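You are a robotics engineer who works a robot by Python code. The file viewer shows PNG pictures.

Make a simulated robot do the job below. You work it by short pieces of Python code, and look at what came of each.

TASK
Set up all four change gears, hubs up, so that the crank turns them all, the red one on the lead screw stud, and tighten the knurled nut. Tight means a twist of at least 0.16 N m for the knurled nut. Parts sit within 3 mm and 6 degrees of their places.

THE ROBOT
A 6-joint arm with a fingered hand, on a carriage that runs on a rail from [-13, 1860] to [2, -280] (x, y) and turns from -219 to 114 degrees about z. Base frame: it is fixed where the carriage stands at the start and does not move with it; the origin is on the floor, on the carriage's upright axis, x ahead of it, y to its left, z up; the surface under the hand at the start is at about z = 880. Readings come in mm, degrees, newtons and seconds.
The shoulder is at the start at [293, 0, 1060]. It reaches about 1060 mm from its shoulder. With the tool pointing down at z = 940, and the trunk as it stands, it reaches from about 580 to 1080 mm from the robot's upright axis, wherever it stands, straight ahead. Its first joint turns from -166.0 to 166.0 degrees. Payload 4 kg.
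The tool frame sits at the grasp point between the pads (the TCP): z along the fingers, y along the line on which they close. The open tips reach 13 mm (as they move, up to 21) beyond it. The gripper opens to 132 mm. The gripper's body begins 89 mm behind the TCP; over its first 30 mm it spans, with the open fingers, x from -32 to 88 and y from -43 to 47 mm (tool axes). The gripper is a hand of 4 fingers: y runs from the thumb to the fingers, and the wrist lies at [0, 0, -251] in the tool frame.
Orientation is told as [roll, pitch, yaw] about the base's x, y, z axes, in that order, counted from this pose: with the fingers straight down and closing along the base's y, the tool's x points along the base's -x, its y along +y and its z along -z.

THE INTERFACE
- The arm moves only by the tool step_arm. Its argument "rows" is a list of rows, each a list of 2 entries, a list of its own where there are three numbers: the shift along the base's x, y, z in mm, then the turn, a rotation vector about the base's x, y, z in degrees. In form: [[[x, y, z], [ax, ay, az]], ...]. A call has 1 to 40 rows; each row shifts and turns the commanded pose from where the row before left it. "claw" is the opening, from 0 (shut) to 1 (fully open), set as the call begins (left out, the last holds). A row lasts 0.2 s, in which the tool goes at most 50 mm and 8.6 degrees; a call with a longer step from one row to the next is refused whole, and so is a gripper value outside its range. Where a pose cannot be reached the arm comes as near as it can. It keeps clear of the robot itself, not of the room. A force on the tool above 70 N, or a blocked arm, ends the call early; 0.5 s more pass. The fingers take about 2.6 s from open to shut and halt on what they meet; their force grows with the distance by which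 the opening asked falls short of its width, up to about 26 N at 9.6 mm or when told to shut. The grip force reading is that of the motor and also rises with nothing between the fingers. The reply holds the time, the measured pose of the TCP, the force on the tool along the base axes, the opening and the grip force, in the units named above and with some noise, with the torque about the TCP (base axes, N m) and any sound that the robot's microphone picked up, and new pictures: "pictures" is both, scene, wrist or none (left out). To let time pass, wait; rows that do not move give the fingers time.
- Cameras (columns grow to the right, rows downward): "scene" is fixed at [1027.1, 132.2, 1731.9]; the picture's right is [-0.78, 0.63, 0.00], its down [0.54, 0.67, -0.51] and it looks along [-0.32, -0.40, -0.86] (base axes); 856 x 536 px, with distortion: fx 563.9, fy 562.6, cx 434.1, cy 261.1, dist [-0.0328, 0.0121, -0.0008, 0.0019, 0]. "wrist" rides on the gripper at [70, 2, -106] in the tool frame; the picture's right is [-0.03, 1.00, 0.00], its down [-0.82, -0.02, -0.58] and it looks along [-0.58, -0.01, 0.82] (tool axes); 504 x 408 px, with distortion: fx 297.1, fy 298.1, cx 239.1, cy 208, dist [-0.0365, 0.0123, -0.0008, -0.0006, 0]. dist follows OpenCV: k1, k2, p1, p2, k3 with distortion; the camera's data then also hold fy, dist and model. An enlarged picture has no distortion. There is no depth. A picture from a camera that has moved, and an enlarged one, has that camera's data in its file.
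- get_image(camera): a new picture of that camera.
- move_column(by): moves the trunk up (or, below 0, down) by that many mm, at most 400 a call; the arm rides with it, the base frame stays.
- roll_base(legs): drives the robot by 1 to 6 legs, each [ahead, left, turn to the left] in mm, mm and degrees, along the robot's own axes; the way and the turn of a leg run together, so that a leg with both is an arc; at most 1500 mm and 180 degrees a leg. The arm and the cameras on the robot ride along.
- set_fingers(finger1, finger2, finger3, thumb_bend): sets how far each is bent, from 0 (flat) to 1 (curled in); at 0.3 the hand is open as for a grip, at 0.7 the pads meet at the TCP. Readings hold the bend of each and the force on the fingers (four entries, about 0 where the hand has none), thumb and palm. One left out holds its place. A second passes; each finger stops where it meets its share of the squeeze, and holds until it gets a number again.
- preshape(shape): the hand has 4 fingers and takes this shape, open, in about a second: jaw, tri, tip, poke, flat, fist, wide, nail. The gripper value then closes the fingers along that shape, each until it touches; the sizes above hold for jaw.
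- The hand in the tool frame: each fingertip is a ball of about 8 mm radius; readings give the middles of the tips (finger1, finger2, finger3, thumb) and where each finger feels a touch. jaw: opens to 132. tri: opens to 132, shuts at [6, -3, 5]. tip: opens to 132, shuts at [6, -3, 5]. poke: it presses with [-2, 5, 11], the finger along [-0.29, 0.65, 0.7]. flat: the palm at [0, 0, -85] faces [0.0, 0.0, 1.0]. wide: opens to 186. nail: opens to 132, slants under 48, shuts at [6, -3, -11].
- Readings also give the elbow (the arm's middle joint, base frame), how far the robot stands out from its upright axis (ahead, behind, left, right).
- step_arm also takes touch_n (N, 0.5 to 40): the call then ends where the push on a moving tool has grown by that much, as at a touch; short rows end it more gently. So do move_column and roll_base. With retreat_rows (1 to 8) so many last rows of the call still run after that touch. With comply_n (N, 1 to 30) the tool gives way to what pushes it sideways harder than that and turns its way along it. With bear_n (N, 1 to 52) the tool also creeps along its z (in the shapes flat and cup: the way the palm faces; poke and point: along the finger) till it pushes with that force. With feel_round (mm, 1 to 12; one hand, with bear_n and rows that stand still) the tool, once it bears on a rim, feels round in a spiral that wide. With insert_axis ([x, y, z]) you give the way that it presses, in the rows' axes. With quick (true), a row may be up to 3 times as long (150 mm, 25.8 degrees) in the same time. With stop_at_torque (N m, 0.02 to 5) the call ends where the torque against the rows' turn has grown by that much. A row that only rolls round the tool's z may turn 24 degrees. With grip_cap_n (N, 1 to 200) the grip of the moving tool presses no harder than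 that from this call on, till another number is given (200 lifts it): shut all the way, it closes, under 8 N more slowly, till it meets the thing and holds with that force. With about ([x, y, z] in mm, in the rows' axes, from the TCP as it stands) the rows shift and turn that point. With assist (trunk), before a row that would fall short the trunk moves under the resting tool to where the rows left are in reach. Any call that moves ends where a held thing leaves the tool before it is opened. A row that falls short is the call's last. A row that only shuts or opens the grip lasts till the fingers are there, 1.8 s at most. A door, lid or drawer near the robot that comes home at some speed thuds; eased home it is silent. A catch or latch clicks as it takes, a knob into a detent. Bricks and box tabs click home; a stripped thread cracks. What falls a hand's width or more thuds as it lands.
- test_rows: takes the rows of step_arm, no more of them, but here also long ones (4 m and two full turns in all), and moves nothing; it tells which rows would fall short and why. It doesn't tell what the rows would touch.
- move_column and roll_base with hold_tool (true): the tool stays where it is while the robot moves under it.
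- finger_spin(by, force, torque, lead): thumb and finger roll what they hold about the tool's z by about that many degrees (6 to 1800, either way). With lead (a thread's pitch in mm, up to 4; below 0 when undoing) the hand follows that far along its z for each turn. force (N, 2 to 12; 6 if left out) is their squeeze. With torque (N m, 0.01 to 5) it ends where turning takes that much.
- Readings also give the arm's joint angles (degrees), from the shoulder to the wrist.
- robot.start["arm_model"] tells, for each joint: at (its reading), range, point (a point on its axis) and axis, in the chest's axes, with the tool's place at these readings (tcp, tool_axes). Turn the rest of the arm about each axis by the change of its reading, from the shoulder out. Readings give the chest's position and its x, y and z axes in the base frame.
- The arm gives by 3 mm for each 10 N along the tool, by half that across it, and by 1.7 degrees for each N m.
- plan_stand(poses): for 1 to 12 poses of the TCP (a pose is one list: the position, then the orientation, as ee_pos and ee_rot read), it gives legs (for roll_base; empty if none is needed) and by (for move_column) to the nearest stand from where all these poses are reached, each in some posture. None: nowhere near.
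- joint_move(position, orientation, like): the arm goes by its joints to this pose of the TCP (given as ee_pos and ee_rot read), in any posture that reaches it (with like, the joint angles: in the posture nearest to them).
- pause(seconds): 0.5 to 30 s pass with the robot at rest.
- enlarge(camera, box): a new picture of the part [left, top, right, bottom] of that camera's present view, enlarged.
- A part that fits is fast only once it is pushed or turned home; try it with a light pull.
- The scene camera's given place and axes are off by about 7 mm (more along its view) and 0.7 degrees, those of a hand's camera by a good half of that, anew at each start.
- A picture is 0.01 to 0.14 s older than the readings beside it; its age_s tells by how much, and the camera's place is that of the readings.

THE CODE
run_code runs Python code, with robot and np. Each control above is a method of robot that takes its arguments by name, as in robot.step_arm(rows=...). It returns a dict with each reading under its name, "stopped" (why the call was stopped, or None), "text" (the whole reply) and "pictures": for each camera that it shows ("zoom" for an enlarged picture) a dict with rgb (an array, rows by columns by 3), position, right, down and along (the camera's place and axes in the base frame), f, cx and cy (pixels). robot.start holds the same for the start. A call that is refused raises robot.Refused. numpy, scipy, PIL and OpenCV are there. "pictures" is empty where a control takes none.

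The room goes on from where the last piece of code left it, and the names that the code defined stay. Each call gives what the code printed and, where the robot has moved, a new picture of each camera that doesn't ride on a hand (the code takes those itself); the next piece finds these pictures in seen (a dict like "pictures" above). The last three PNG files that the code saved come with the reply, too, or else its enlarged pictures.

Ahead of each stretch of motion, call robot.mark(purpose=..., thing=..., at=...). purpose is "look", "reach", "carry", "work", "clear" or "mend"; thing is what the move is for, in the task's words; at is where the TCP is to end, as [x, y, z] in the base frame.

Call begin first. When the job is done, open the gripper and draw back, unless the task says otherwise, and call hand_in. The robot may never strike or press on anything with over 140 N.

Request:
begin()

```text
The code runs in /workdir/runs/start0.
time: 0.0
ee_pos: [585.2, -214.0, 1170.0]
ee_rot: [0.0, -0.1, 0.1]
force: [1.0, 0.5, 0.1]
torque: [0.02, -0.02, 0.03]
grip_width: 131.9
finger_force: 0.0
shape: jaw
bend: [0.3, 0.3, 0.3, 0.3]
finger forces: [0.1, 0.0, 0.0, 0.1, 0.0, 0.0]
fingertips: [[18.6, 74.1, 5.0], [-17.7, 73.7, 4.4], [-18.4, -73.9, 4.3], [18.1, -74.2, 5.3]]
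joint angles: [36.2, -6.7, 0.0, 112.6, 0.0, 74.2, -126.2]
elbow: [285.3, 7.9, 1485.7]
trunk travel left (down, up): [-375.0, 253.0]
robot x, y, heading: [1.3, -3.5, 0.0]
stands out: [642.0, 300.0, 2091.0, 511.0]
chest position: [292.9, -1.0, 1059.6]
chest axes: [[1.0, 0.0, 0.0], [0.0, 1.0, 0.0], [0.0, 0.0, 1.0]]
at 0 s; pictures: scene
```

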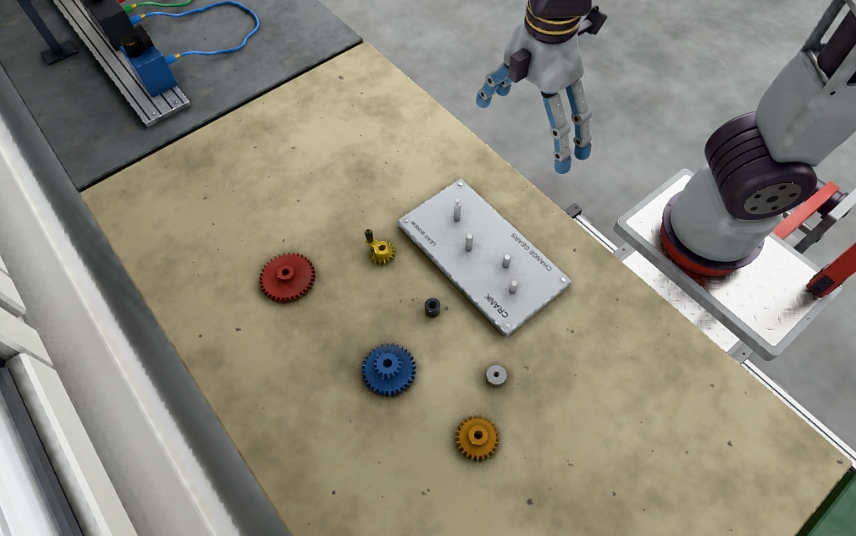

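```python
import numpy as np, json
from PIL import Image
print({k:(v if k not in('pictures','text') else '...') for k,v in robot.start.items()})
p=robot.start['pictures']['scene']
print({k:v for k,v in p.items() if k!='rgb'})
Z={}
for n,b in dict(plate=[390,170,580,345],a=[250,215,410,315],b=[350,285,530,470]).items():
    r=robot.enlarge(camera='scene',box=b)
    Z[n]=r['pictures']['zoom']
    print({k:(v if k!='rgb' else v.shape) for k,v in Z[n].items()})
    Image.fromarray(Z[n]['rgb']).save(f'z_{n}.png')
```

```text
{'stopped': None, 'text': '...', 'time': 0.0, 'ee_pos': [585.2, -214.0, 1170.0], 'ee_rot': [0.0, -0.1, 0.1], 'force': [1.0, 0.5, 0.1], 'torque': [0.02, -0.02, 0.03], 'grip_width': 131.9, 'finger_force': 0.0, 'shape': 'jaw', 'bend': [0.3, 0.3, 0.3, 0.3], 'finger forces': [0.1, 0.0, 0.0, 0.1, 0.0, 0.0], 'fingertips': [[18.6, 74.1, 5.0], [-17.7, 73.7, 4.4], [-18.4, -73.9, 4.3], [18.1, -74.2, 5.3]], 'joint angles': [36.2, -6.7, 0.0, 112.6, 0.0, 74.2, -126.2], 'elbow': [285.3, 7.9, 1485.7], 'trunk travel left (down, up)': [-375.0, 253.0], 'robot x, y, heading': [1.3, -3.5, 0.0], 'stands out': [642.0, 300.0, 2091.0, 511.0], 'chest position': [292.9, -1.0, 1059.6], 'chest axes': [[1.0, 0.0, 0.0], [0.0, 1.0, 0.0], [0.0, 0.0, 1.0]], 'pictures': '...', 'arm_model': {'at': [36.16, -6.75, 0.0, 112.6, -0.01, 74.16, -126.16], 'range': [[-164.0, 164.0], [-84.0, 118.0], [0.0, 0.0], [2.0, 147.0], [-164.0, 164.0], [-115.0, 115.0], [-172.0, 172.0]], 'point': [[0.0, 0.0, -162.5], [0.0, 0.0, 0.0], [-12.1, 8.8, 126.3], [-8.1, 5.9, 425.8], [94.2, -68.8, 431.4], [292.7, -214.0, 361.6], [292.7, -214.0, 291.6]], 'axis': [[0.0, 0.0, -1.0], [0.5901, 0.8073, 0.0], [0.0, 0.0, 0.0], [0.5901, 0.8073, 0.0], [0.7767, -0.5676, -0.2731], [0.5901, 0.8074, -0.0001], [-0.0001, 0.0, -1.0]], 'slides':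 [False, False, False, False, False, False, False], 'tcp': [292.7, -214.0, 110.3], 'tool_axes': [[-1.0, 0.0, 0.0001], [0.0, 1.0, 0.0], [-0.0001, 0.0, -1.0]]}}
{'position': array([1027.1,  132.2, 1731.9]), 'right': array([-0.7755,  0.6314,  0.    ]), 'down': array([ 0.5427,  0.6666, -0.511 ]), 'along': array([-0.3226, -0.3963, -0.8596]), 'f': 563.9, 'cx': 434.1, 'cy': 261.1, 'fy': 562.6, 'dist': array([-0.0328,  0.0121, -0.0008,  0.0019,  0.    ]), 'model': 'radial', 'age_s': 0.11}
{'position': array([1027.1,  132.2, 1731.9]), 'right': array([-0.7755,  0.6314,  0.    ]), 'down': array([ 0.5427,  0.6666, -0.511 ]), 'along': array([-0.3226, -0.3963, -0.8596]), 'f': 1721.9, 'cx': 272.3, 'cy': 279.1, 'age_s': 0.11, 'rgb': (537, 856, 3)}
{'position': array([1027.1,  132.2, 1731.9]), 'right': array([-0.7755,  0.6314,  0.    ]), 'down': array([ 0.5427,  0.6666, -0.511 ]), 'along': array([-0.3226, -0.3963, -0.8596]), 'f': 2997.4, 'cx': 984.1, 'cy': 247.0, 'age_s': 0.11, 'rgb': (537, 856, 3)}
{'position': array([1027.1,  132.2, 1731.9]), 'right': array([-0.7755,  0.6314,  0.    ]), 'down': array([ 0.5427,  0.6666, -0.511 ]), 'along': array([-0.3226, -0.3963, -0.8596]), 'f': 1620.2, 'cx': 411.5, 'cy': -68.9, 'age_s': 0.11, 'rgb': (537, 856, 3)}
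at 0 s; pictures: z_plate.png, z_a.png, z_b.png
```

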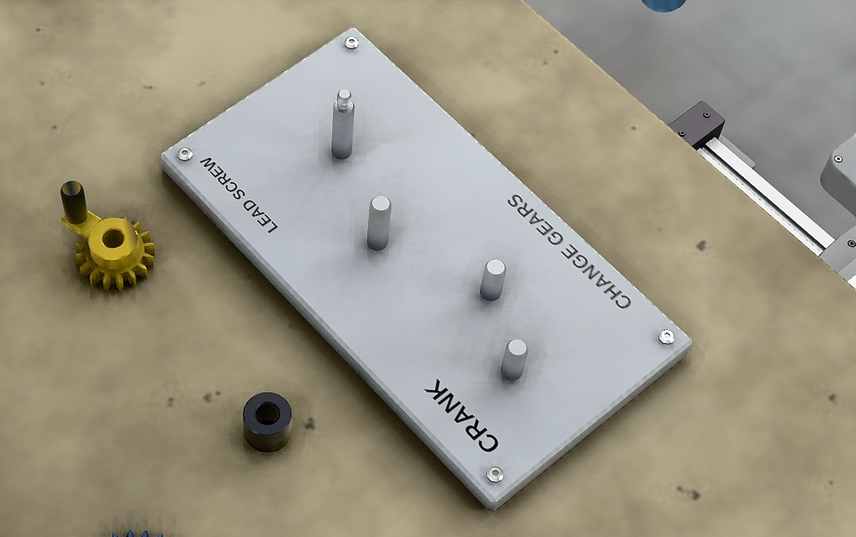

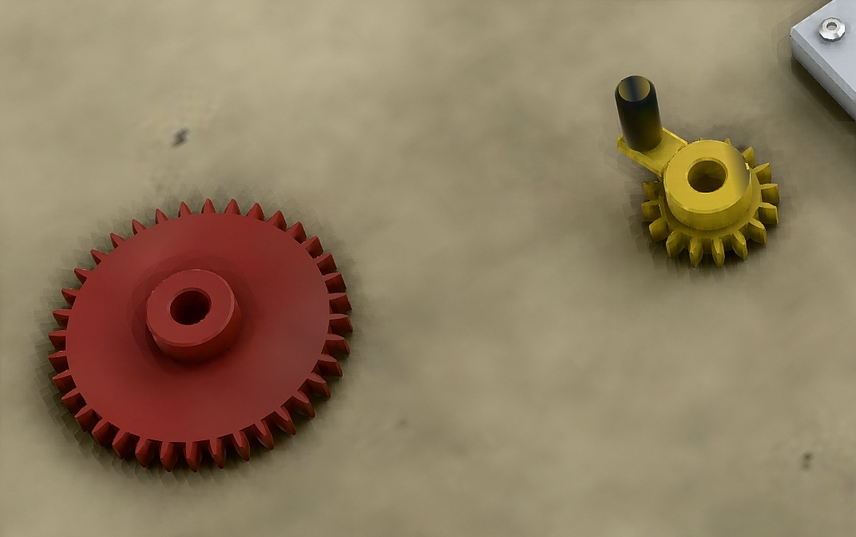

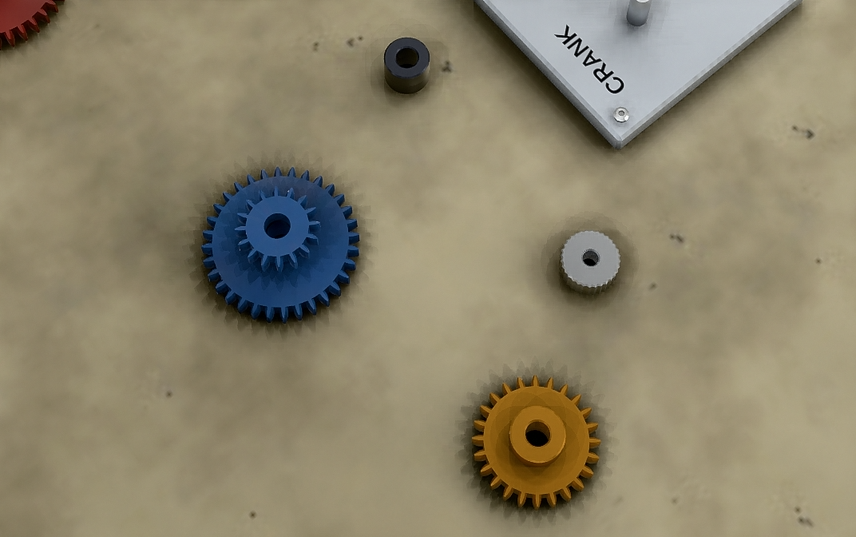

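```python
def zoom(cam,cx,cy,w,name=None):
    h=w*(537/856 if cam=='scene' else 408/504)
    r=robot.enlarge(camera=cam,box=[int(cx-w/2),int(cy-h/2),int(cx+w/2),int(cy+h/2)])
    z=r['pictures']['zoom']
    if name: Image.fromarray(z['rgb']).save(name+'.png'); Z[name]=z
    return z
zoom('scene',388,368,110,'blue'); zoom('scene',463,226,110,'st1'); zoom('scene',510,275,110,'st2')
for n in ['blue','st1','st2']: print({k:(v if k!='rgb' else v.shape) for k,v in Z[n].items() if k in('f','cx','cy','rgb')})
```

```text
{'f': 4341.4, 'cx': 784.8, 'cy': -555.6, 'rgb': (537, 856, 3)}
{'f': 4373.4, 'cx': 204.1, 'cy': 545.0, 'rgb': (537, 856, 3)}
{'f': 4368.0, 'cx': -160.3, 'cy': 163.7, 'rgb': (537, 856, 3)}
at 0 s; pictures: blue.png, st1.png, st2.png
```

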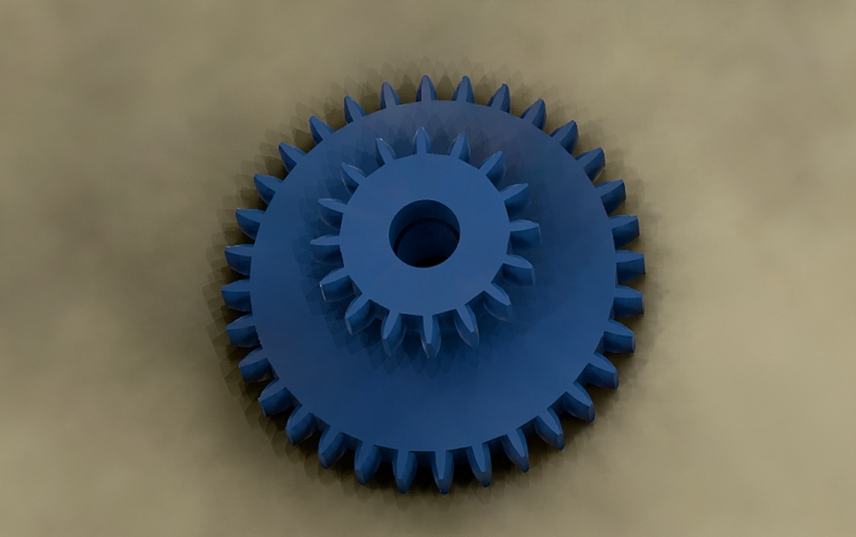

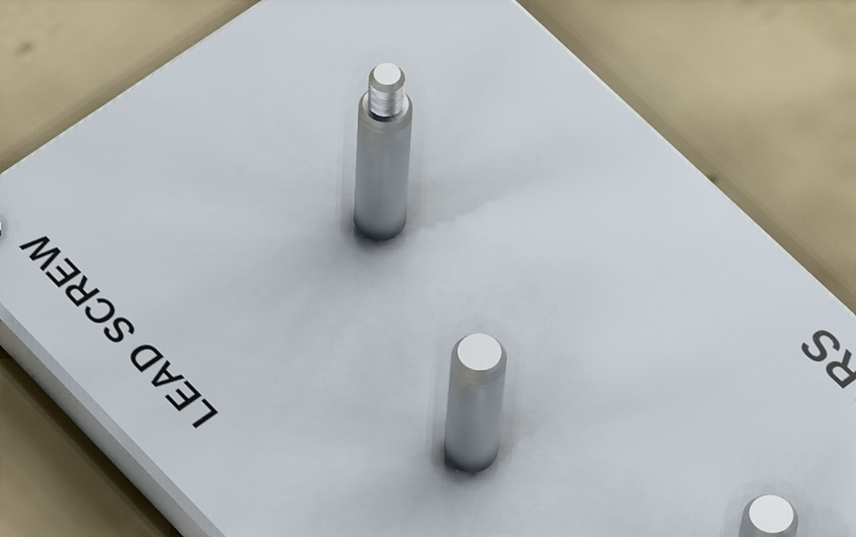

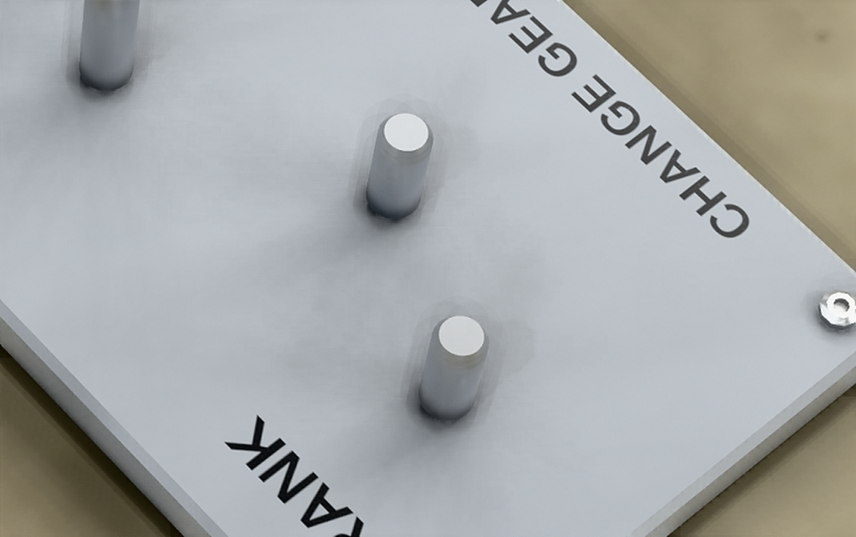

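```python
zoom('scene',478,437,100,'orange'); zoom('scene',464,341,170,'nutsp'); zoom('scene',380,248,90,'yellow')
for n in ['orange','nutsp','yellow']: print({k:(v if k!='rgb' else v.shape) for k,v in Z[n].items() if k in('f','cx','cy','rgb')})
```

```text
{'f': 4733.5, 'cx': 58.7, 'cy': -1213.7, 'rgb': (537, 856, 3)}
{'f': 2811.0, 'cx': 279.0, 'cy': -129.6, 'rgb': (537, 856, 3)}
{'f': 5288.3, 'cx': 936.2, 'cy': 396.4, 'rgb': (537, 856, 3)}
at 0 s; pictures: orange.png, nutsp.png, yellow.png
```

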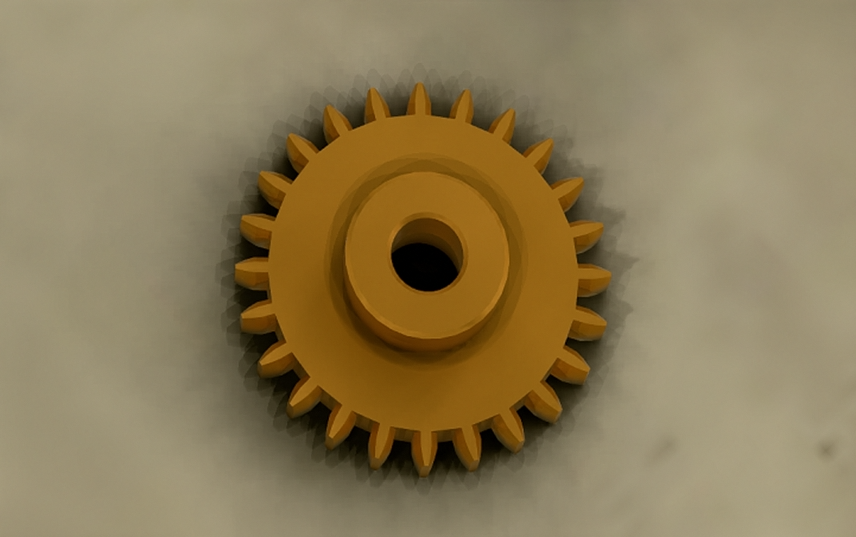

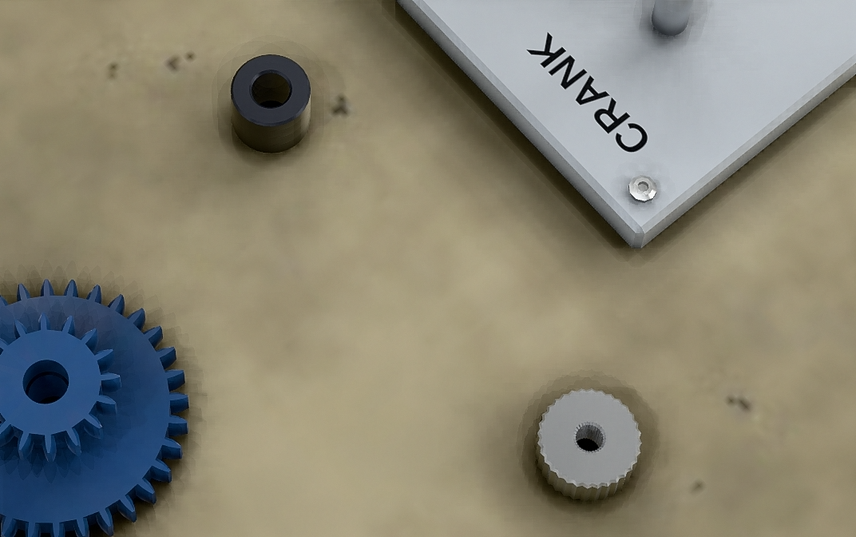

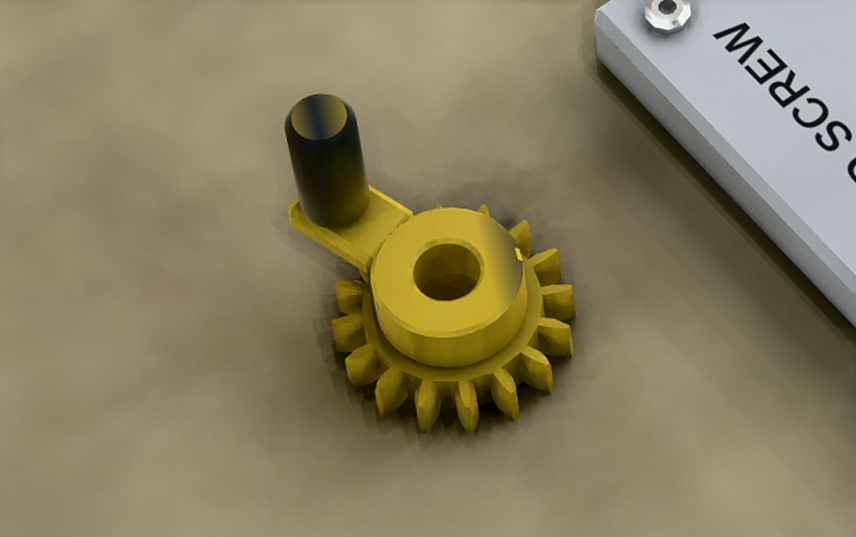

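```python
import cv2
def ray(p,u,v):
    if 'dist' in p:
        K=np.array([[p['f'],0,p['cx']],[0,p.get('fy',p['f']),p['cy']],[0,0,1]])
        x,y=cv2.undistortPoints(np.array([[[u,v]]],float),K,np.array(p['dist']))[0,0]
    else: x,y=(u-p['cx'])/p['f'],(v-p['cy'])/p['f']
    return np.array(p['along'])+x*np.array(p['right'])+y*np.array(p['down'])
def onz(p,u,v,z):
    d=ray(p,u,v); o=np.array(p['position']); return o+d*(z-o[2])/d[2]
def proj(p,X):
    X=np.atleast_2d(X)-np.array(p['position'])
    x=X@p['right']/(X@p['along']); y=X@p['down']/(X@p['along'])
    if 'dist' in p:
        k1,k2,p1,p2,k3=p['dist']; r2=x*x+y*y; s=1+k1*r2+k2*r2*r2+k3*r2**3
        x,y=x*s+2*p1*x*y+p2*(r2+2*x*x), y*s+p1*(r2+2*y*y)+2*p2*x*y
        return np.stack([x*p['f']+p['cx'],y*p['fy']+p['cy']],-1)
    return np.stack([x*p['f']+p['cx'],y*p['f']+p['cy']],-1)
def height(p,base,top,z0):
    B=onz(p,*base,z0); hs=np.arange(0,90,.1)
    e=np.linalg.norm(proj(p,B+np.outer(hs,[0,0,1]))-np.array(top),axis=1)
    return B.round(1),round(hs[e.argmin()],1),round(e.min(),1)
np.set_printoptions(precision=2,suppress=True)
zp=892
S=[height(Z['st2'],(446,396),(461,335),zp),height(Z['st2'],(393,195),(406,132),zp),height(Z['st1'],(471,449),(479,352),zp),height(Z['st1'],(380,219),(387,74),zp)]
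for s in S: print(s)
print([np.linalg.norm(S[i][0]-S[i+1][0]) for i in range(3)])
print('shoulder',height(Z['st1'],(380,219),(385,102),zp))
print('plate thick',height(Z['nutsp'],(639,249),(641,231),880))
def dia(p,a,b,z): return np.linalg.norm(onz(p,*a,z)-onz(p,*b,z))
print('stud d',dia(Z['st2'],(433,345),(488,345),915),dia(Z['st1'],(369,85),(405,85),945))
print('orange',onz(Z['orange'],427,252,906),dia(Z['orange'],(235,272),(612,278),890),dia(Z['orange'],(345,252),(509,256),906),dia(Z['orange'],(391,252),(464,252),906))
print('blue',onz(Z['blue'],424,233,910),dia(Z['blue'],(222,290),(645,260),890),dia(Z['blue'],(310,243),(540,226),910),dia(Z['blue'],(389,233),(460,233),910))
print('yellow',onz(Z['yellow'],447,271,906),dia(Z['yellow'],(332,322),(574,290),890),dia(Z['yellow'],(371,272),(524,272),906),onz(Z['yellow'],319,117,935))
print('red',onz(Z['a'],190,305,906),dia(Z['a'],(50,335),(352,318),890),dia(Z['a'],(146,305),(235,305),906))
print('spacer',onz(Z['nutsp'],271,89,900),dia(Z['nutsp'],(231,89),(311,89),900),height(Z['nutsp'],(271,118),(271,89),880))
print('nut',onz(Z['nutsp'],590,437,895),dia(Z['nutsp'],(538,437),(642,437),895),height(Z['nutsp'],(587,454),(590,437),880))
for c in [(355,28),(163,155),(492,503),(691,342)]: print(onz(Z['plate'],*c,zp))
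print('orange h',height(Z['orange'],(423,272),(427,252),890))
print('blue h',height(Z['blue'],(433,274),(424,233),890))
print('red h',height(Z['a'],(197,327),(190,305),890))
print('yel h',height(Z['yellow'],(452,305),(447,271),890))
```

```text
(array([ 646.9, -126.6,  892. ]), np.float64(27.7), np.float64(0.5))
(array([ 621.4, -170.9,  892. ]), np.float64(27.1), np.float64(0.4))
(array([ 649.1, -236.5,  892. ]), np.float64(40.0), np.float64(1.4))
(array([ 624. , -297.8,  892. ]), np.float64(56.1), np.float64(1.5))
[np.float64(51.11496845347751), np.float64(71.20849668403343), np.float64(66.23971618296687)]
shoulder (array([ 624. , -297.8,  892. ]), np.float64(45.7), np.float64(1.8))
plate thick (array([707. , -74.9, 880. ]), np.float64(14.1), np.float64(2.8))
stud d 11.678342465176716 8.038254438076763
orange [852.73  17.98 906.  ] 65.68824594886905 28.08977280671753 12.514338154383692
blue [ 889.4  -150.58  910.  ] 85.65864634444195 45.698626015542146 14.113436799387113
yellow [ 770.09 -326.33  906.  ] 45.499455284046356 28.192707346345127 [ 777.52 -351.35  935.  ]
red [ 925.8  -390.87  906.  ] 96.51808773258678 28.204837542534
spacer [ 769.77 -188.09  900.  ] 26.326402233434624 (array([ 770.4, -187.4,  880. ]), np.float64(21.9), np.float64(0.3))
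nut [767.14 -34.8  895.  ] 32.167302654303576 (array([766.9, -34.3, 880. ]), np.float64(15.4), np.float64(1.6))
[ 557.46 -363.32  892.  ]
[ 708.11 -362.31  892.  ]
[708.77 -75.55 892.  ]
[557.22 -76.68 892.  ]
orange h (array([852.2,  17.9, 890. ]), np.float64(14.0), np.float64(1.3))
blue h (array([ 889.9, -149.3,  890. ]), np.float64(23.5), np.float64(0.6))
red h (array([ 926.4, -392.6,  890. ]), np.float64(13.5), np.float64(3.0))
yel h (array([ 768.8, -328.6,  890. ]), np.float64(12.0), np.float64(0.4))
at 0 s; pictures: none, as the robot has not moved
```

```python
r=robot.get_image(camera='wrist')
print(r['text'])
W0=r['pictures']['wrist']; print({k:v for k,v in W0.items() if k!='rgb'})
Image.fromarray(W0['rgb']).resize((1008,816),Image.LANCZOS).save('w0.png')
zoom('scene',545,90,290,'hand')
for i in range(4):
    r=robot.get_image(camera='wrist'); print({k:v for k,v in r.items() if k in('ee_pos','ee_rot')}, r['pictures']['wrist']['position'],r['pictures']['wrist']['along'])
```

```text
taken
{'position': array([ 516.1, -212.6, 1277.6]), 'right': array([ 0.03,  1.  , -0.  ]), 'down': array([ 0.82, -0.02,  0.58]), 'along': array([ 0.58, -0.01, -0.82]), 'f': 297.1, 'cx': 239.1, 'cy': 208.0, 'fy': 298.1, 'dist': array([-0.04,  0.01, -0.  , -0.  ,  0.  ]), 'model': 'radial', 'age_s': 0.132}
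{} [ 516.1 -212.6 1277.6] [ 0.58 -0.01 -0.82]
{} [ 516.1 -212.6 1277.6] [ 0.58 -0.01 -0.82]
{} [ 516.1 -212.6 1277.6] [ 0.58 -0.01 -0.82]
{} [ 516.1 -212.6 1277.6] [ 0.58 -0.01 -0.82]
at 0 s; pictures: w0.png, hand.png
```

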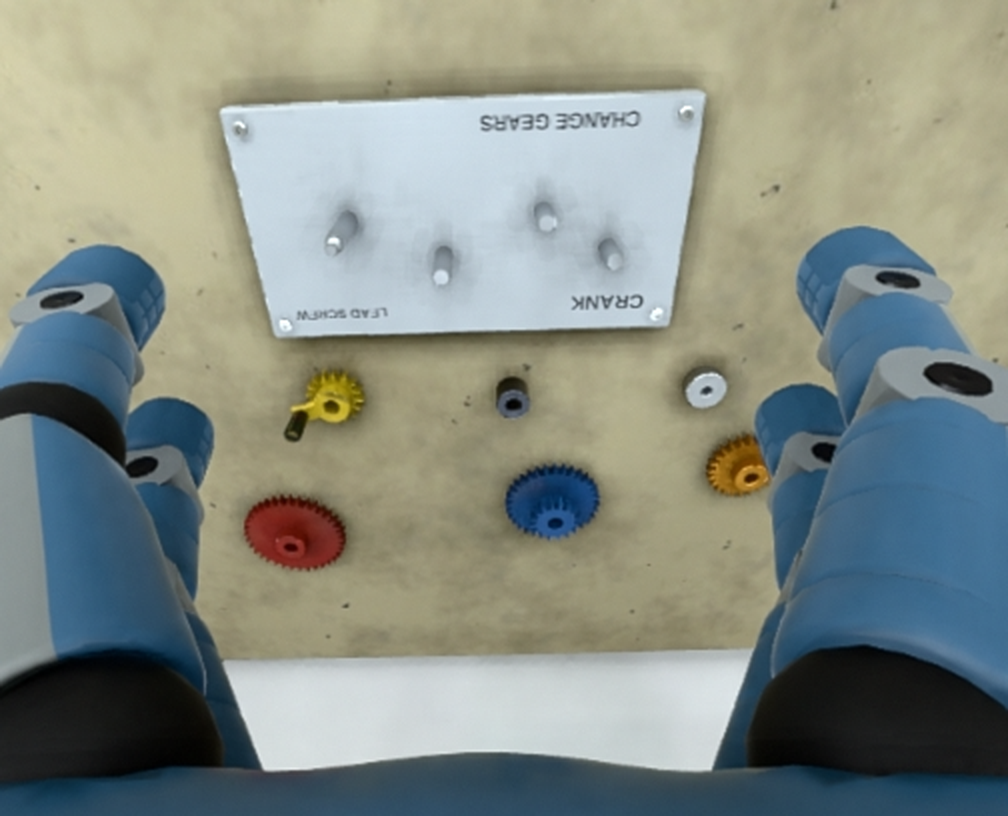

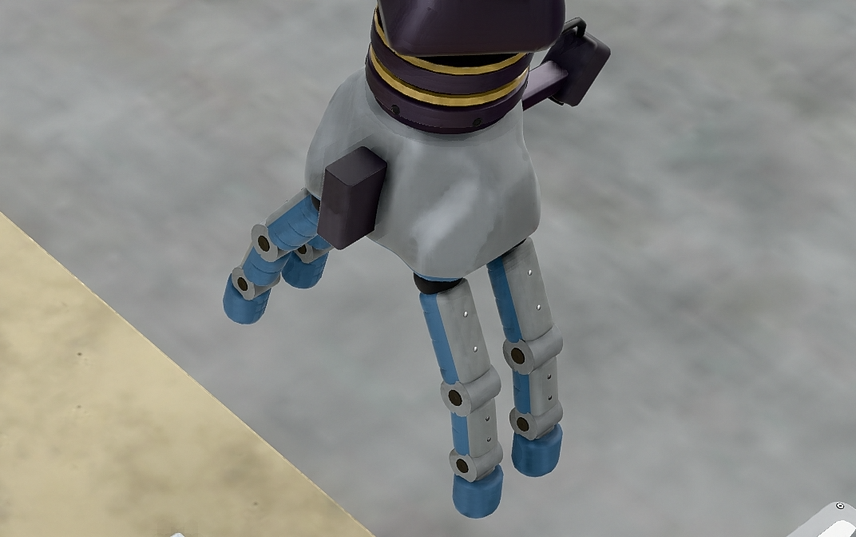

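```python
zoom('wrist',172,112,140,'w0a'); zoom('wrist',298,106,140,'w0b'); zoom('wrist',305,225,170,'w0c')
for n in ['w0a','w0b','w0c']: print({k:(v if k!='rgb' else v.shape) for k,v in Z[n].items() if k in('f','cx','cy','rgb')})
np.set_printoptions(precision=4); print(Z['w0a']['right'],Z['w0a']['down'],Z['w0a']['along'],Z['w0a']['position']); np.set_printoptions(precision=2)
```

```text
{'f': 1055.5, 'cx': 493.4, 'cy': 549.3, 'rgb': (408, 504, 3)}
{'f': 1054.3, 'cx': 39.6, 'cy': 570.4, 'rgb': (408, 504, 3)}
{'f': 870.6, 'cx': 56.0, 'cy': 154.8, 'rgb': (408, 504, 3)}
[ 0.0256  0.9997 -0.0001] [ 0.8162 -0.0208  0.5773] [ 0.5771 -0.0149 -0.8165] [ 516.1 -212.6 1277.6]
at 0 s; pictures: w0a.png, w0b.png, w0c.png
```

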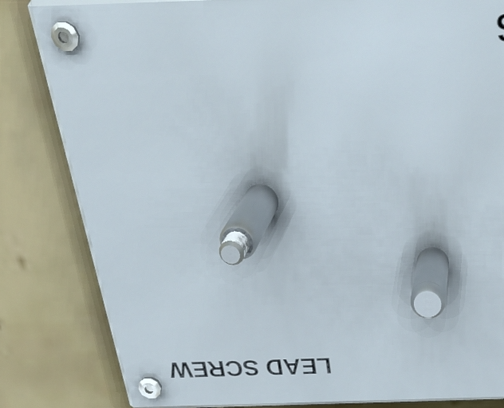

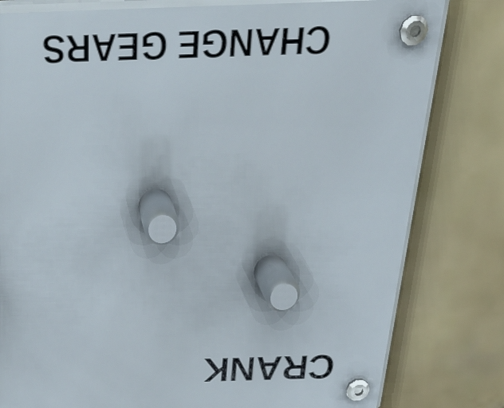

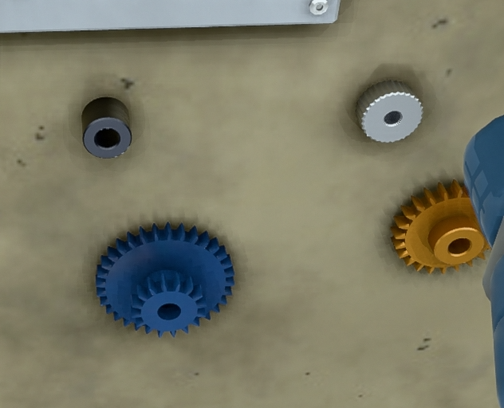

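```python
zoom('wrist',160,235,140,'w0d')
def tri(obs):
    A=np.zeros((3,3));b=np.zeros(3)
    for p,(u,v) in obs:
        d=ray(p,u,v);d/=np.linalg.norm(d);M=np.eye(3)-np.outer(d,d);A+=M;b+=M@p['position']
    X=np.linalg.solve(A,b)
    e=[np.linalg.norm(np.cross(X-p['position'],ray(p,*uv)/np.linalg.norm(ray(p,*uv)))) for p,uv in obs]
    return X,np.array(e)
OBS={'s1':[('st2',461,335),('w0b',283.5,296.5)],'s2':[('st2',406,132),('w0b',162,228.5)],'s3':[('st1',479,352),('w0a',427,302.5)],'s4':[('st1',387,74),('w0a',231,252.5)],
'scA':[('plate',351.5,42),('w0a',64,37)],'scB':[('plate',185,153.5),('w0a',149.5,388.5)],'scC':[('plate',495.5,474),('w0b',358.5,391)],'scD':[('plate',667,336.5),('w0b',414,31)],
'spacer':[('nutsp',271,89),('w0c',107,138)],'nut':[('nutsp',590,437),('w0c',393.5,117.5)],'blue':[('blue',424,233),('w0c',169.5,311.5)],'orange':[('orange',427,252),('w0c',459.5,247)],
'k1':[('nutsp',341,105),('w0c',127,83)]}
for k,o in OBS.items(): print(k,*tri([(Z[n],(u,v)) for n,u,v in o]))
```

```text
s1 [ 650.37 -128.43  923.01] [3.35 3.35]
s2 [ 625.51 -171.92  924.1 ] [3.15 3.15]
s3 [ 652.53 -236.56  937.33] [2.33 2.33]
s4 [ 627.97 -296.02  954.88] [1.54 1.54]
scA [ 573.5  -350.67  904.95] [1.71 1.71]
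scB [ 700.74 -351.7   900.54] [1.53 1.53]
scC [699.81 -88.4  896.7 ] [3.61 3.61]
scD [571.13 -89.22 897.52] [4.3 4.3]
spacer [ 770.89 -190.27  900.88] [2.58 2.58]
nut [767.81 -38.29 891.25] [3.31 3.31]
blue [ 890.13 -152.95  909.72] [2.33 2.33]
orange [853.05  14.11 898.64] [3.41 3.41]
k1 [ 750.13 -178.82  880.1 ] [2.68 2.68]
at 0 s; pictures: w0d.png
```

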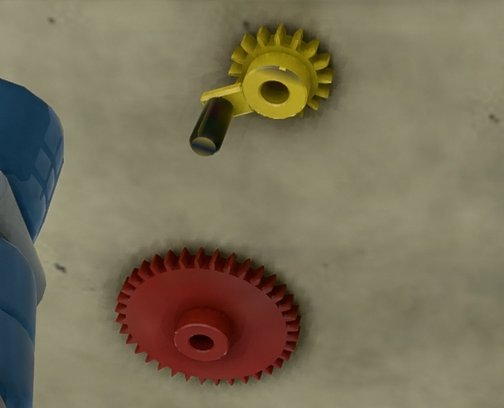

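```python
from scipy.optimize import least_squares
from scipy.spatial.transform import Rotation as Rot
OBS['yellow']=[('yellow',447,271),('w0d',274,92.5)]
OBS['red']=[('a',190,305),('w0d',201,342.5)]
OBS['handle']=[('yellow',319,117),('w0d',203.5,146)]
def isscene(p): return abs(p['position'][2]-1731.9)<1
def corr(p,c,e=None):
    Rm=np.array([p['right'],p['down'],p['along']]).T
    q=dict(p); R2=Rm@Rot.from_rotvec(np.radians(c[3:6])).as_matrix()
    q['position']=np.array(p['position'])+Rm@c[:3]
    if e is not None:
        q['position']=q['position']+e[:3]; R2=Rot.from_rotvec(np.radians(e[3:])).as_matrix()@R2
    q['right'],q['down'],q['along']=R2.T
    return q
CS=np.zeros(6);CW=np.zeros(6);PT={};EP={}
SAMEZ=[['scA','scB','scC','scD'],['s1','s2'],['red','yellow','orange']]
ZPRI={'k1':(880,3)}
XPRI={}
def gkey(p): return tuple(np.round(p['position'],1))
def ba(verbose=True):
    global CS,CW,PT,EP
    names=[k for k in OBS if len(OBS[k])>1 or k in ZPRI or any(k in g for g in SAMEZ)]
    groups=sorted({gkey(Z[n]) for k in names for n,_,_ in OBS[k] if not isscene(Z[n])})
    x0=np.concatenate([CS,CW]+[PT[k] if k in PT else (tri([(Z[n],(u,v)) for n,u,v in OBS[k]])[0] if len(OBS[k])>1 else onz(Z[OBS[k][0][0]],*OBS[k][0][1:],900)) for k in names]+[np.zeros(6*len(groups))])
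    def f(x,rep=False):
        cs,cw=x[:6],x[6:12];P={k:x[12+3*i:15+3*i] for i,k in enumerate(names)}
        E={g:x[12+3*len(names)+6*i:][:6] for i,g in enumerate(groups)}
        r=[cs[:3]/np.array([4,4,7]),cs[3:]/.5,cw[:3]/2.5,cw[3:]/.3]+[e/np.array([.3,.3,.3,.08,.08,.08]) for e in E.values()]
        C={}
        for k in names:
            for n,u,v in OBS[k]:
                if n not in C: C[n]=corr(Z[n],cs) if isscene(Z[n]) else corr(Z[n],cw,E[gkey(Z[n])])
                e=proj(C[n],P[k])[0]-(u,v); r.append(e/1.0)
                if rep and np.abs(e).max()>1.5: print('  res',k,n,e)
        for g in SAMEZ:
            g=[k for k in g if k in P]
            if len(g)>1: z=np.array([P[k][2] for k in g]); r.append((z-z.mean())/.15)
        for k,(z,s) in ZPRI.items(): r.append([(P[k][2]-z)/s])
        for k,(X,s) in XPRI.items(): r.append((P[k]-X)/np.array(s))
        if rep: return P,E
        return np.concatenate(r)
    s=least_squares(f,x0,loss='soft_l1',f_scale=2)
    CS,CW=s.x[:6],s.x[6:12];PT,EP=f(s.x,True)
    sd=np.sqrt(np.diag(np.linalg.inv(s.jac.T@s.jac)))
    if verbose:
        print('cost',s.cost,'CS',CS,'CW',CW,'sdCW',sd[6:12])
        for i,k in enumerate(names): print(k,PT[k],sd[12+3*i:15+3*i])
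        print([round(float(np.linalg.norm((PT[f's{i}']-PT[f's{i+1}'])[:2])),2) for i in (1,2,3)])
ba()
def cam(p):
    return corr(p,CS) if isscene(p) else corr(p,CW,EP.get(gkey(p)))
st=np.array(robot.start['ee_pos'])
for k in ['red','orange','s2','s4']:
    print(k,robot.test_rows(rows=[[list(PT[k]-st),[0,0,0]]])['text'])
```

```text
cost 2.947821363038793 CS [ 0.23  0.21  6.87 -0.06 -0.36  0.15] CW [ 0.21  1.46 -1.58  0.11  0.05  0.05] sdCW [2.33 2.34 2.39 0.2  0.19 0.21]
s1 [ 653.46 -129.59  920.57] [2.78 2.47 2.63]
s2 [ 628.5  -173.32  920.56] [2.77 2.45 2.63]
s3 [ 655.72 -238.52  933.05] [2.81 2.49 2.59]
s4 [ 630.92 -299.09  949.18] [2.81 2.61 2.55]
scA [ 575.23 -355.95  895.4 ] [2.92 2.88 2.8 ]
scB [ 704.11 -355.04  895.4 ] [3.11 2.91 2.8 ]
scC [702.89 -89.62 895.39] [2.95 2.59 2.8 ]
scD [573.93 -90.54 895.38] [2.79 2.54 2.8 ]
spacer [ 774.21 -191.59  898.93] [3.13 2.58 2.79]
nut [770.69 -39.67 891.03] [3.13 2.75 2.84]
blue [ 892.97 -154.11  909.45] [3.55 2.72 2.8 ]
orange [855.3   12.53 899.18] [3.43 2.98 2.79]
k1 [ 753.45 -180.23  878.  ] [3.1  2.58 2.79]
yellow [ 772.67 -332.43  899.15] [3.25 2.85 2.78]
red [ 928.54 -397.44  899.18] [3.96 3.34 2.79]
handle [ 779.73 -357.81  927.46] [3.24 2.89 2.63]
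[50.35, 70.65, 65.45]
red every row is in reach
fingertips at the last pose, as now bent (base frame): [[911.0, -323.0, 894.0], [947.0, -323.0, 894.0], [947.0, -471.0, 894.0], [911.0, -471.0, 894.0]]
orange every row is in reach
fingertips at the last pose, as now bent (base frame): [[838.0, 87.0, 894.0], [874.0, 87.0, 894.0], [874.0, -61.0, 894.0], [838.0, -61.0, 894.0]]
s2 every row is in reach
fingertips at the last pose, as now bent (base frame): [[611.0, -99.0, 916.0], [647.0, -99.0, 915.0], [647.0, -247.0, 916.0], [611.0, -247.0, 916.0]]
s4 every row is in reach
fingertips at the last pose, as now bent (base frame): [[613.0, -225.0, 944.0], [649.0, -225.0, 944.0], [649.0, -373.0, 944.0], [613.0, -373.0, 944.0]]
at 0 s; pictures: scene
```

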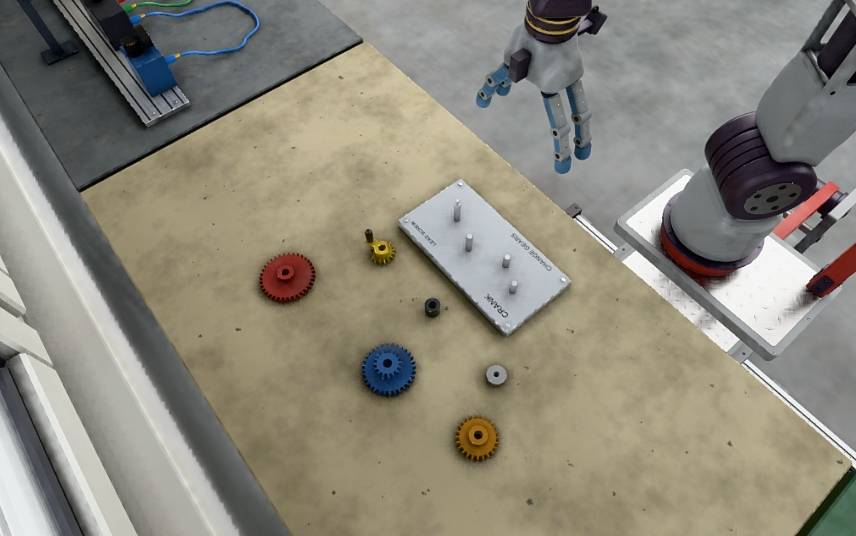

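```python
LOG=[]
def show(r,keys=('time','ee_pos','ee_rot','force','torque','grip_width','finger_force','finger forces','fingertips','stopped')):
    global last
    last=r; LOG.append({k:v for k,v in r.items() if k!='pictures'})
    print(' | '.join(f'{k}: {r.get(k)}' for k in keys))
    extra=[l for l in r['text'].split('\n') if not any(l.startswith(k) for k in ('time','ee_pos','ee_rot','force:','torque','grip_width','finger_force','shape','bend','finger forces','fingertips:','joint angles','elbow','trunk','robot x','stands out','chest'))]
    if extra: print('   >>',' / '.join(extra))
    return r
robot.mark(purpose='reach',thing='spacer',at=[774,-192,896])
r=show(robot.preshape(shape='tri'))
print(r['text'])
r=robot.get_image(camera='wrist')
Image.fromarray(r['pictures']['wrist']['rgb']).resize((1008,816),Image.LANCZOS).save('w.png')
zoom('scene',545,90,290,'hand')
```

```text
time: 0.9 | ee_pos: [585.2, -214.0, 1170.0] | ee_rot: [0.0, -0.1, 0.1] | force: [-0.1, -0.9, -0.2] | torque: [0.02, 0.0, 0.01] | grip_width: 131.9 | finger_force: 0.0 | finger forces: [0.1, 0.0, 0.1, 0.0, 0.0, 0.0] | fingertips: [[18.6, 74.1, 5.0], [-17.7, 73.7, 4.4], [-18.4, -73.9, 4.3], [18.1, -74.2, 5.3]] | stopped: None
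time: 0.9
ee_pos: [585.2, -214.0, 1170.0]
ee_rot: [0.0, -0.1, 0.1]
force: [-0.1, -0.9, -0.2]
torque: [0.02, 0.0, 0.01]
grip_width: 131.9
finger_force: 0.0
shape: tri
bend: [0.3, 0.3, 0.3, 0.3]
finger forces: [0.1, 0.0, 0.1, 0.0, 0.0, 0.0]
fingertips: [[18.6, 74.1, 5.0], [-17.7, 73.7, 4.4], [-18.4, -73.9, 4.3], [18.1, -74.2, 5.3]]
joint angles: [36.2, -6.7, 0.0, 112.6, 0.0, 74.2, -126.2]
elbow: [285.3, 7.9, 1485.7]
trunk travel left (down, up): [-375.0, 253.0]
robot x, y, heading: [1.3, -3.5, 0.0]
stands out: [642.0, 300.0, 2091.0, 511.0]
chest position: [292.9, -1.0, 1059.6]
chest axes: [[1.0, 0.0, 0.0], [0.0, 1.0, 0.0], [0.0, 0.0, 1.0]]
at 1 s; pictures: scene, w.png, hand.png
```

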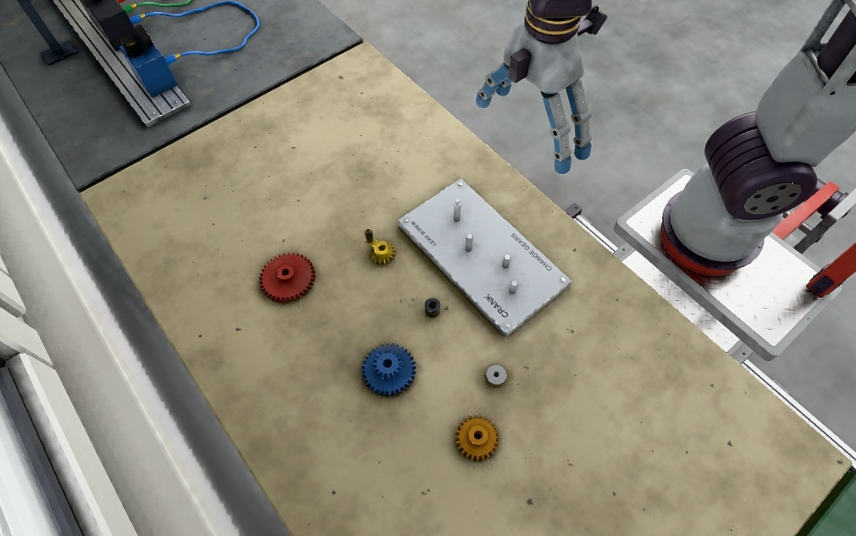

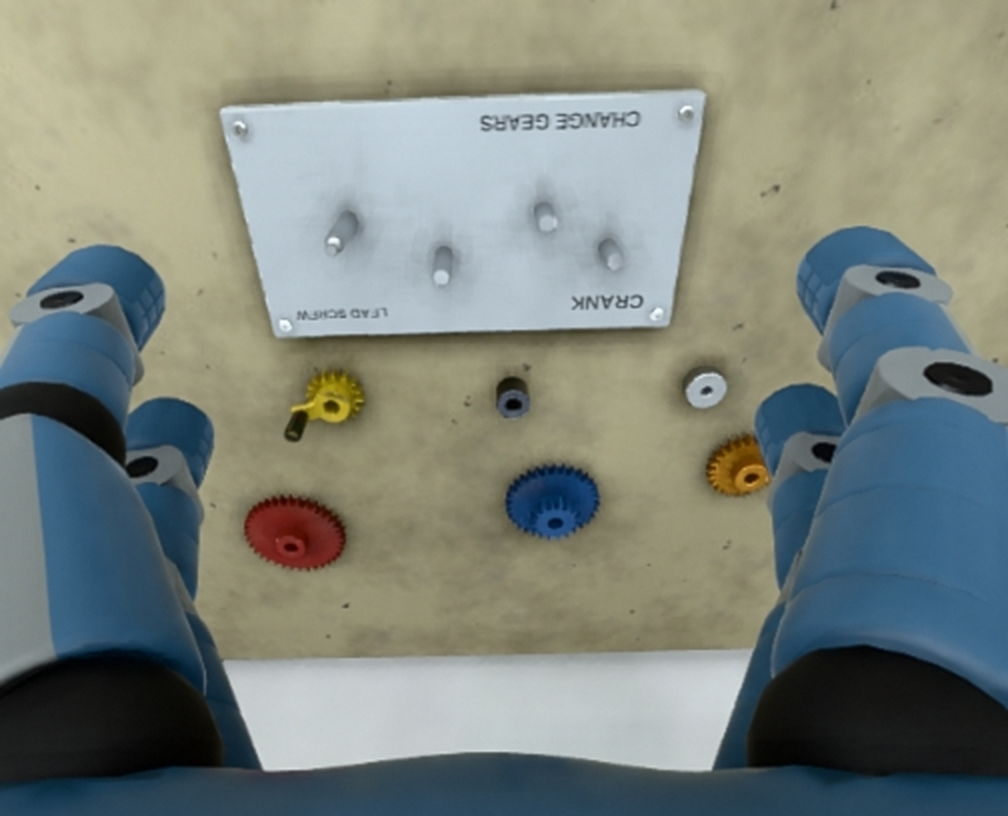

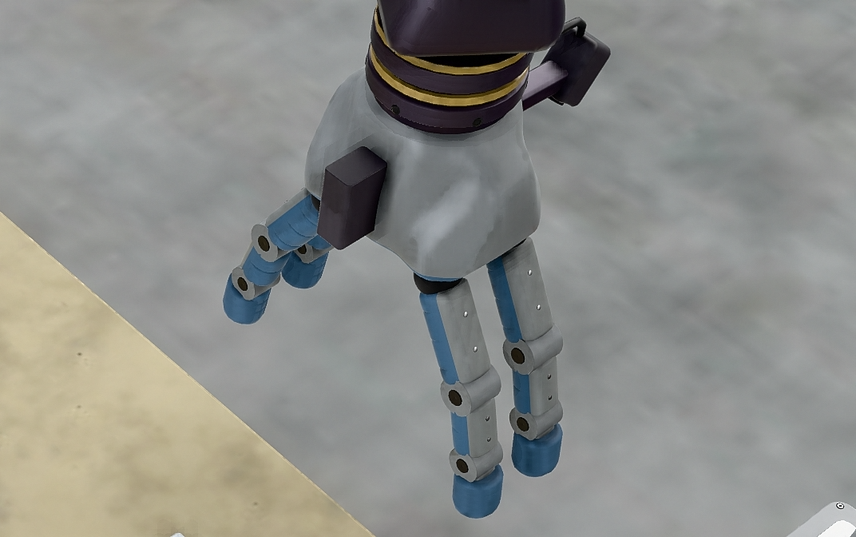

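```python
def pose(): return np.array(last['ee_pos']),np.array(last['ee_rot'])
def Rof(rpy): return Rot.from_euler('xyz',rpy,degrees=True)
R0=np.diag([-1.,1,-1])
def Rtool(rpy): return Rof(rpy).as_matrix()@R0
def path_rows(pts,rpy=None,vmax=40,wmax=7.5,blend=25,nmin=3,p0=None,r0=None,tail=0):
    P0,Q0=pose()
    if p0 is not None: P0=np.array(p0,float)
    if r0 is not None: Q0=np.array(r0,float)
    P=[P0]+[np.array(p,float) for p in pts]
    C=[P[0]]
    for i in range(1,len(P)-1):
        a,b,c=P[i-1],P[i],P[i+1]; la,lc=np.linalg.norm(b-a),np.linalg.norm(c-b)
        d1=min(blend,la*(.9 if i==1 else .5));d2=min(blend,lc*(.9 if i==len(P)-2 else .5))
        A=b+(a-b)*d1/la;B=b+(c-b)*d2/lc
        C+= [(1-t)**2*A+2*t*(1-t)*b+t*t*B for t in np.linspace(0,1,12)]
    C.append(P[-1]);C=np.array(C)
    s=np.r_[0,np.cumsum(np.linalg.norm(np.diff(C,axis=0),axis=1)+1e-9)]
    rv=np.zeros(3) if rpy is None else np.degrees((Rof(rpy)*Rof(Q0).inv()).as_rotvec())
    for n in range(nmin,41):
        w=np.minimum(1,np.minimum(np.arange(n)+.7,n-np.arange(n)-.4)/2.5); w/=w.sum()
        if w.max()*s[-1]<=vmax and w.max()*np.linalg.norm(rv)<=wmax: break
    u=np.r_[0,np.cumsum(w)]
    X=np.stack([np.interp(u*s[-1],s,C[:,k]) for k in range(3)],1)
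    return [[(X[i+1]-X[i]).tolist(),(rv*w[i]).tolist()] for i in range(n)]+[[[0,0,0],[0,0,0]]]*tail
def go(pts,rpy=None,vmax=40,wmax=7.5,blend=25,nmin=3,tail=0,**kw):
    return show(robot.step_arm(rows=path_rows(pts,rpy,vmax,wmax,blend,nmin,tail=tail),**kw))
def wpic(name='w'):
    p=robot.get_image(camera='wrist')['pictures']['wrist']; Z[name]=p
    Image.fromarray(p['rgb']).resize((1008,816),Image.LANCZOS).save(name+'.png'); return p
def zat(camname,X,w,name,up=1):
    base=robot.get_image(camera=camname)['pictures'][camname]
    u,v=proj(cam(base),X)[0]
    H,Wd=base['rgb'].shape[:2]; h=w*H/Wd
    u=np.clip(u,w/2,Wd-w/2);v=np.clip(v,h/2,H-h/2)
    z=zoom(camname,u,v,w,name)
    if camname=='wrist': Image.fromarray(z['rgb']).resize((1008,816),Image.BICUBIC).save(name+'.png')
    return z
r=go([[768,-189,955]],[0,0,0],claw=0.36,nmin=9)
wpic('w1'); zat('scene',[768,-189,950],200,'hand');
```

```text
time: 3.4 | ee_pos: [766.4, -188.1, 955.9] | ee_rot: [0.0, 0.0, 0.1] | force: [0.3, -0.3, 0.9] | torque: [0.02, 0.01, -0.02] | grip_width: 46.2 | finger_force: 0.0 | finger forces: [0.1, 0.1, 0.1, 0.0, 0.0, 0.0] | fingertips: [[17.7, 30.8, 4.1], [-18.3, 30.8, 4.3], [-18.0, -30.6, 5.1], [17.8, -32.5, 5.1]] | stopped: None
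   >> joints allow a turn about the tool's z of: [280.0, -60.0]
at 3 s; pictures: scene, w1.png, hand.png
```

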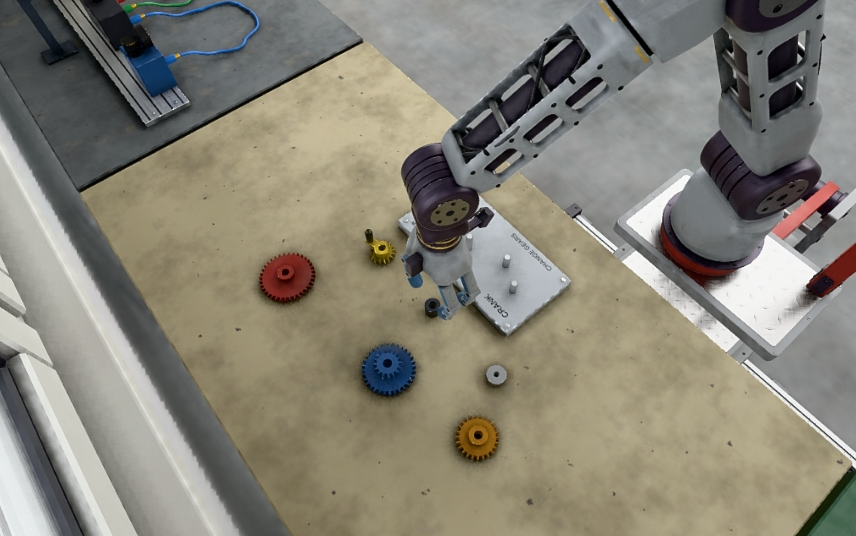

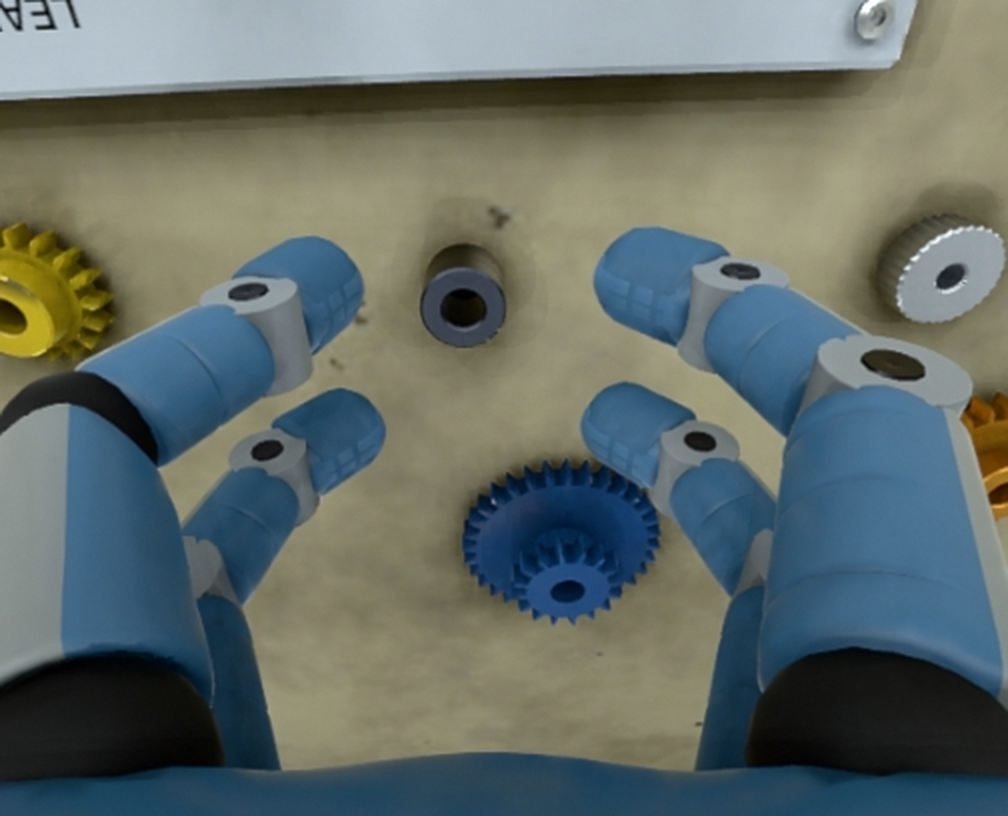

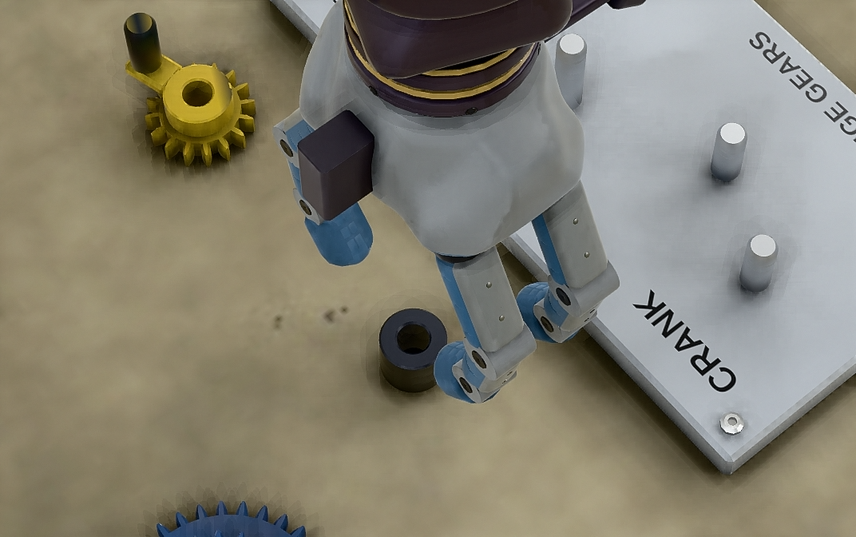

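```python
zat('wrist',PT['spacer'],90,'w1a'); zat('wrist',PT['blue'],120,'w1b'); zat('wrist',(PT['scC']+PT['nut'])/2,220,'w1c')
for n,ks in dict(w1a=['spacer','k1'],w1b=['blue'],w1c=['scC','nut']).items():
    for k in ks: print(n,k,proj(cam(Z[n]),PT[k])*2)
```

```text
w1a spacer [[505.45 410.24]]
w1a k1 [[701.28 -99.51]]
w1b blue [[505.4  408.35]]
w1c scC [[696.27  46.49]]
w1c nut [[865.66 628.82]]
at 3 s; pictures: w1a.png, w1b.png, w1c.png
```

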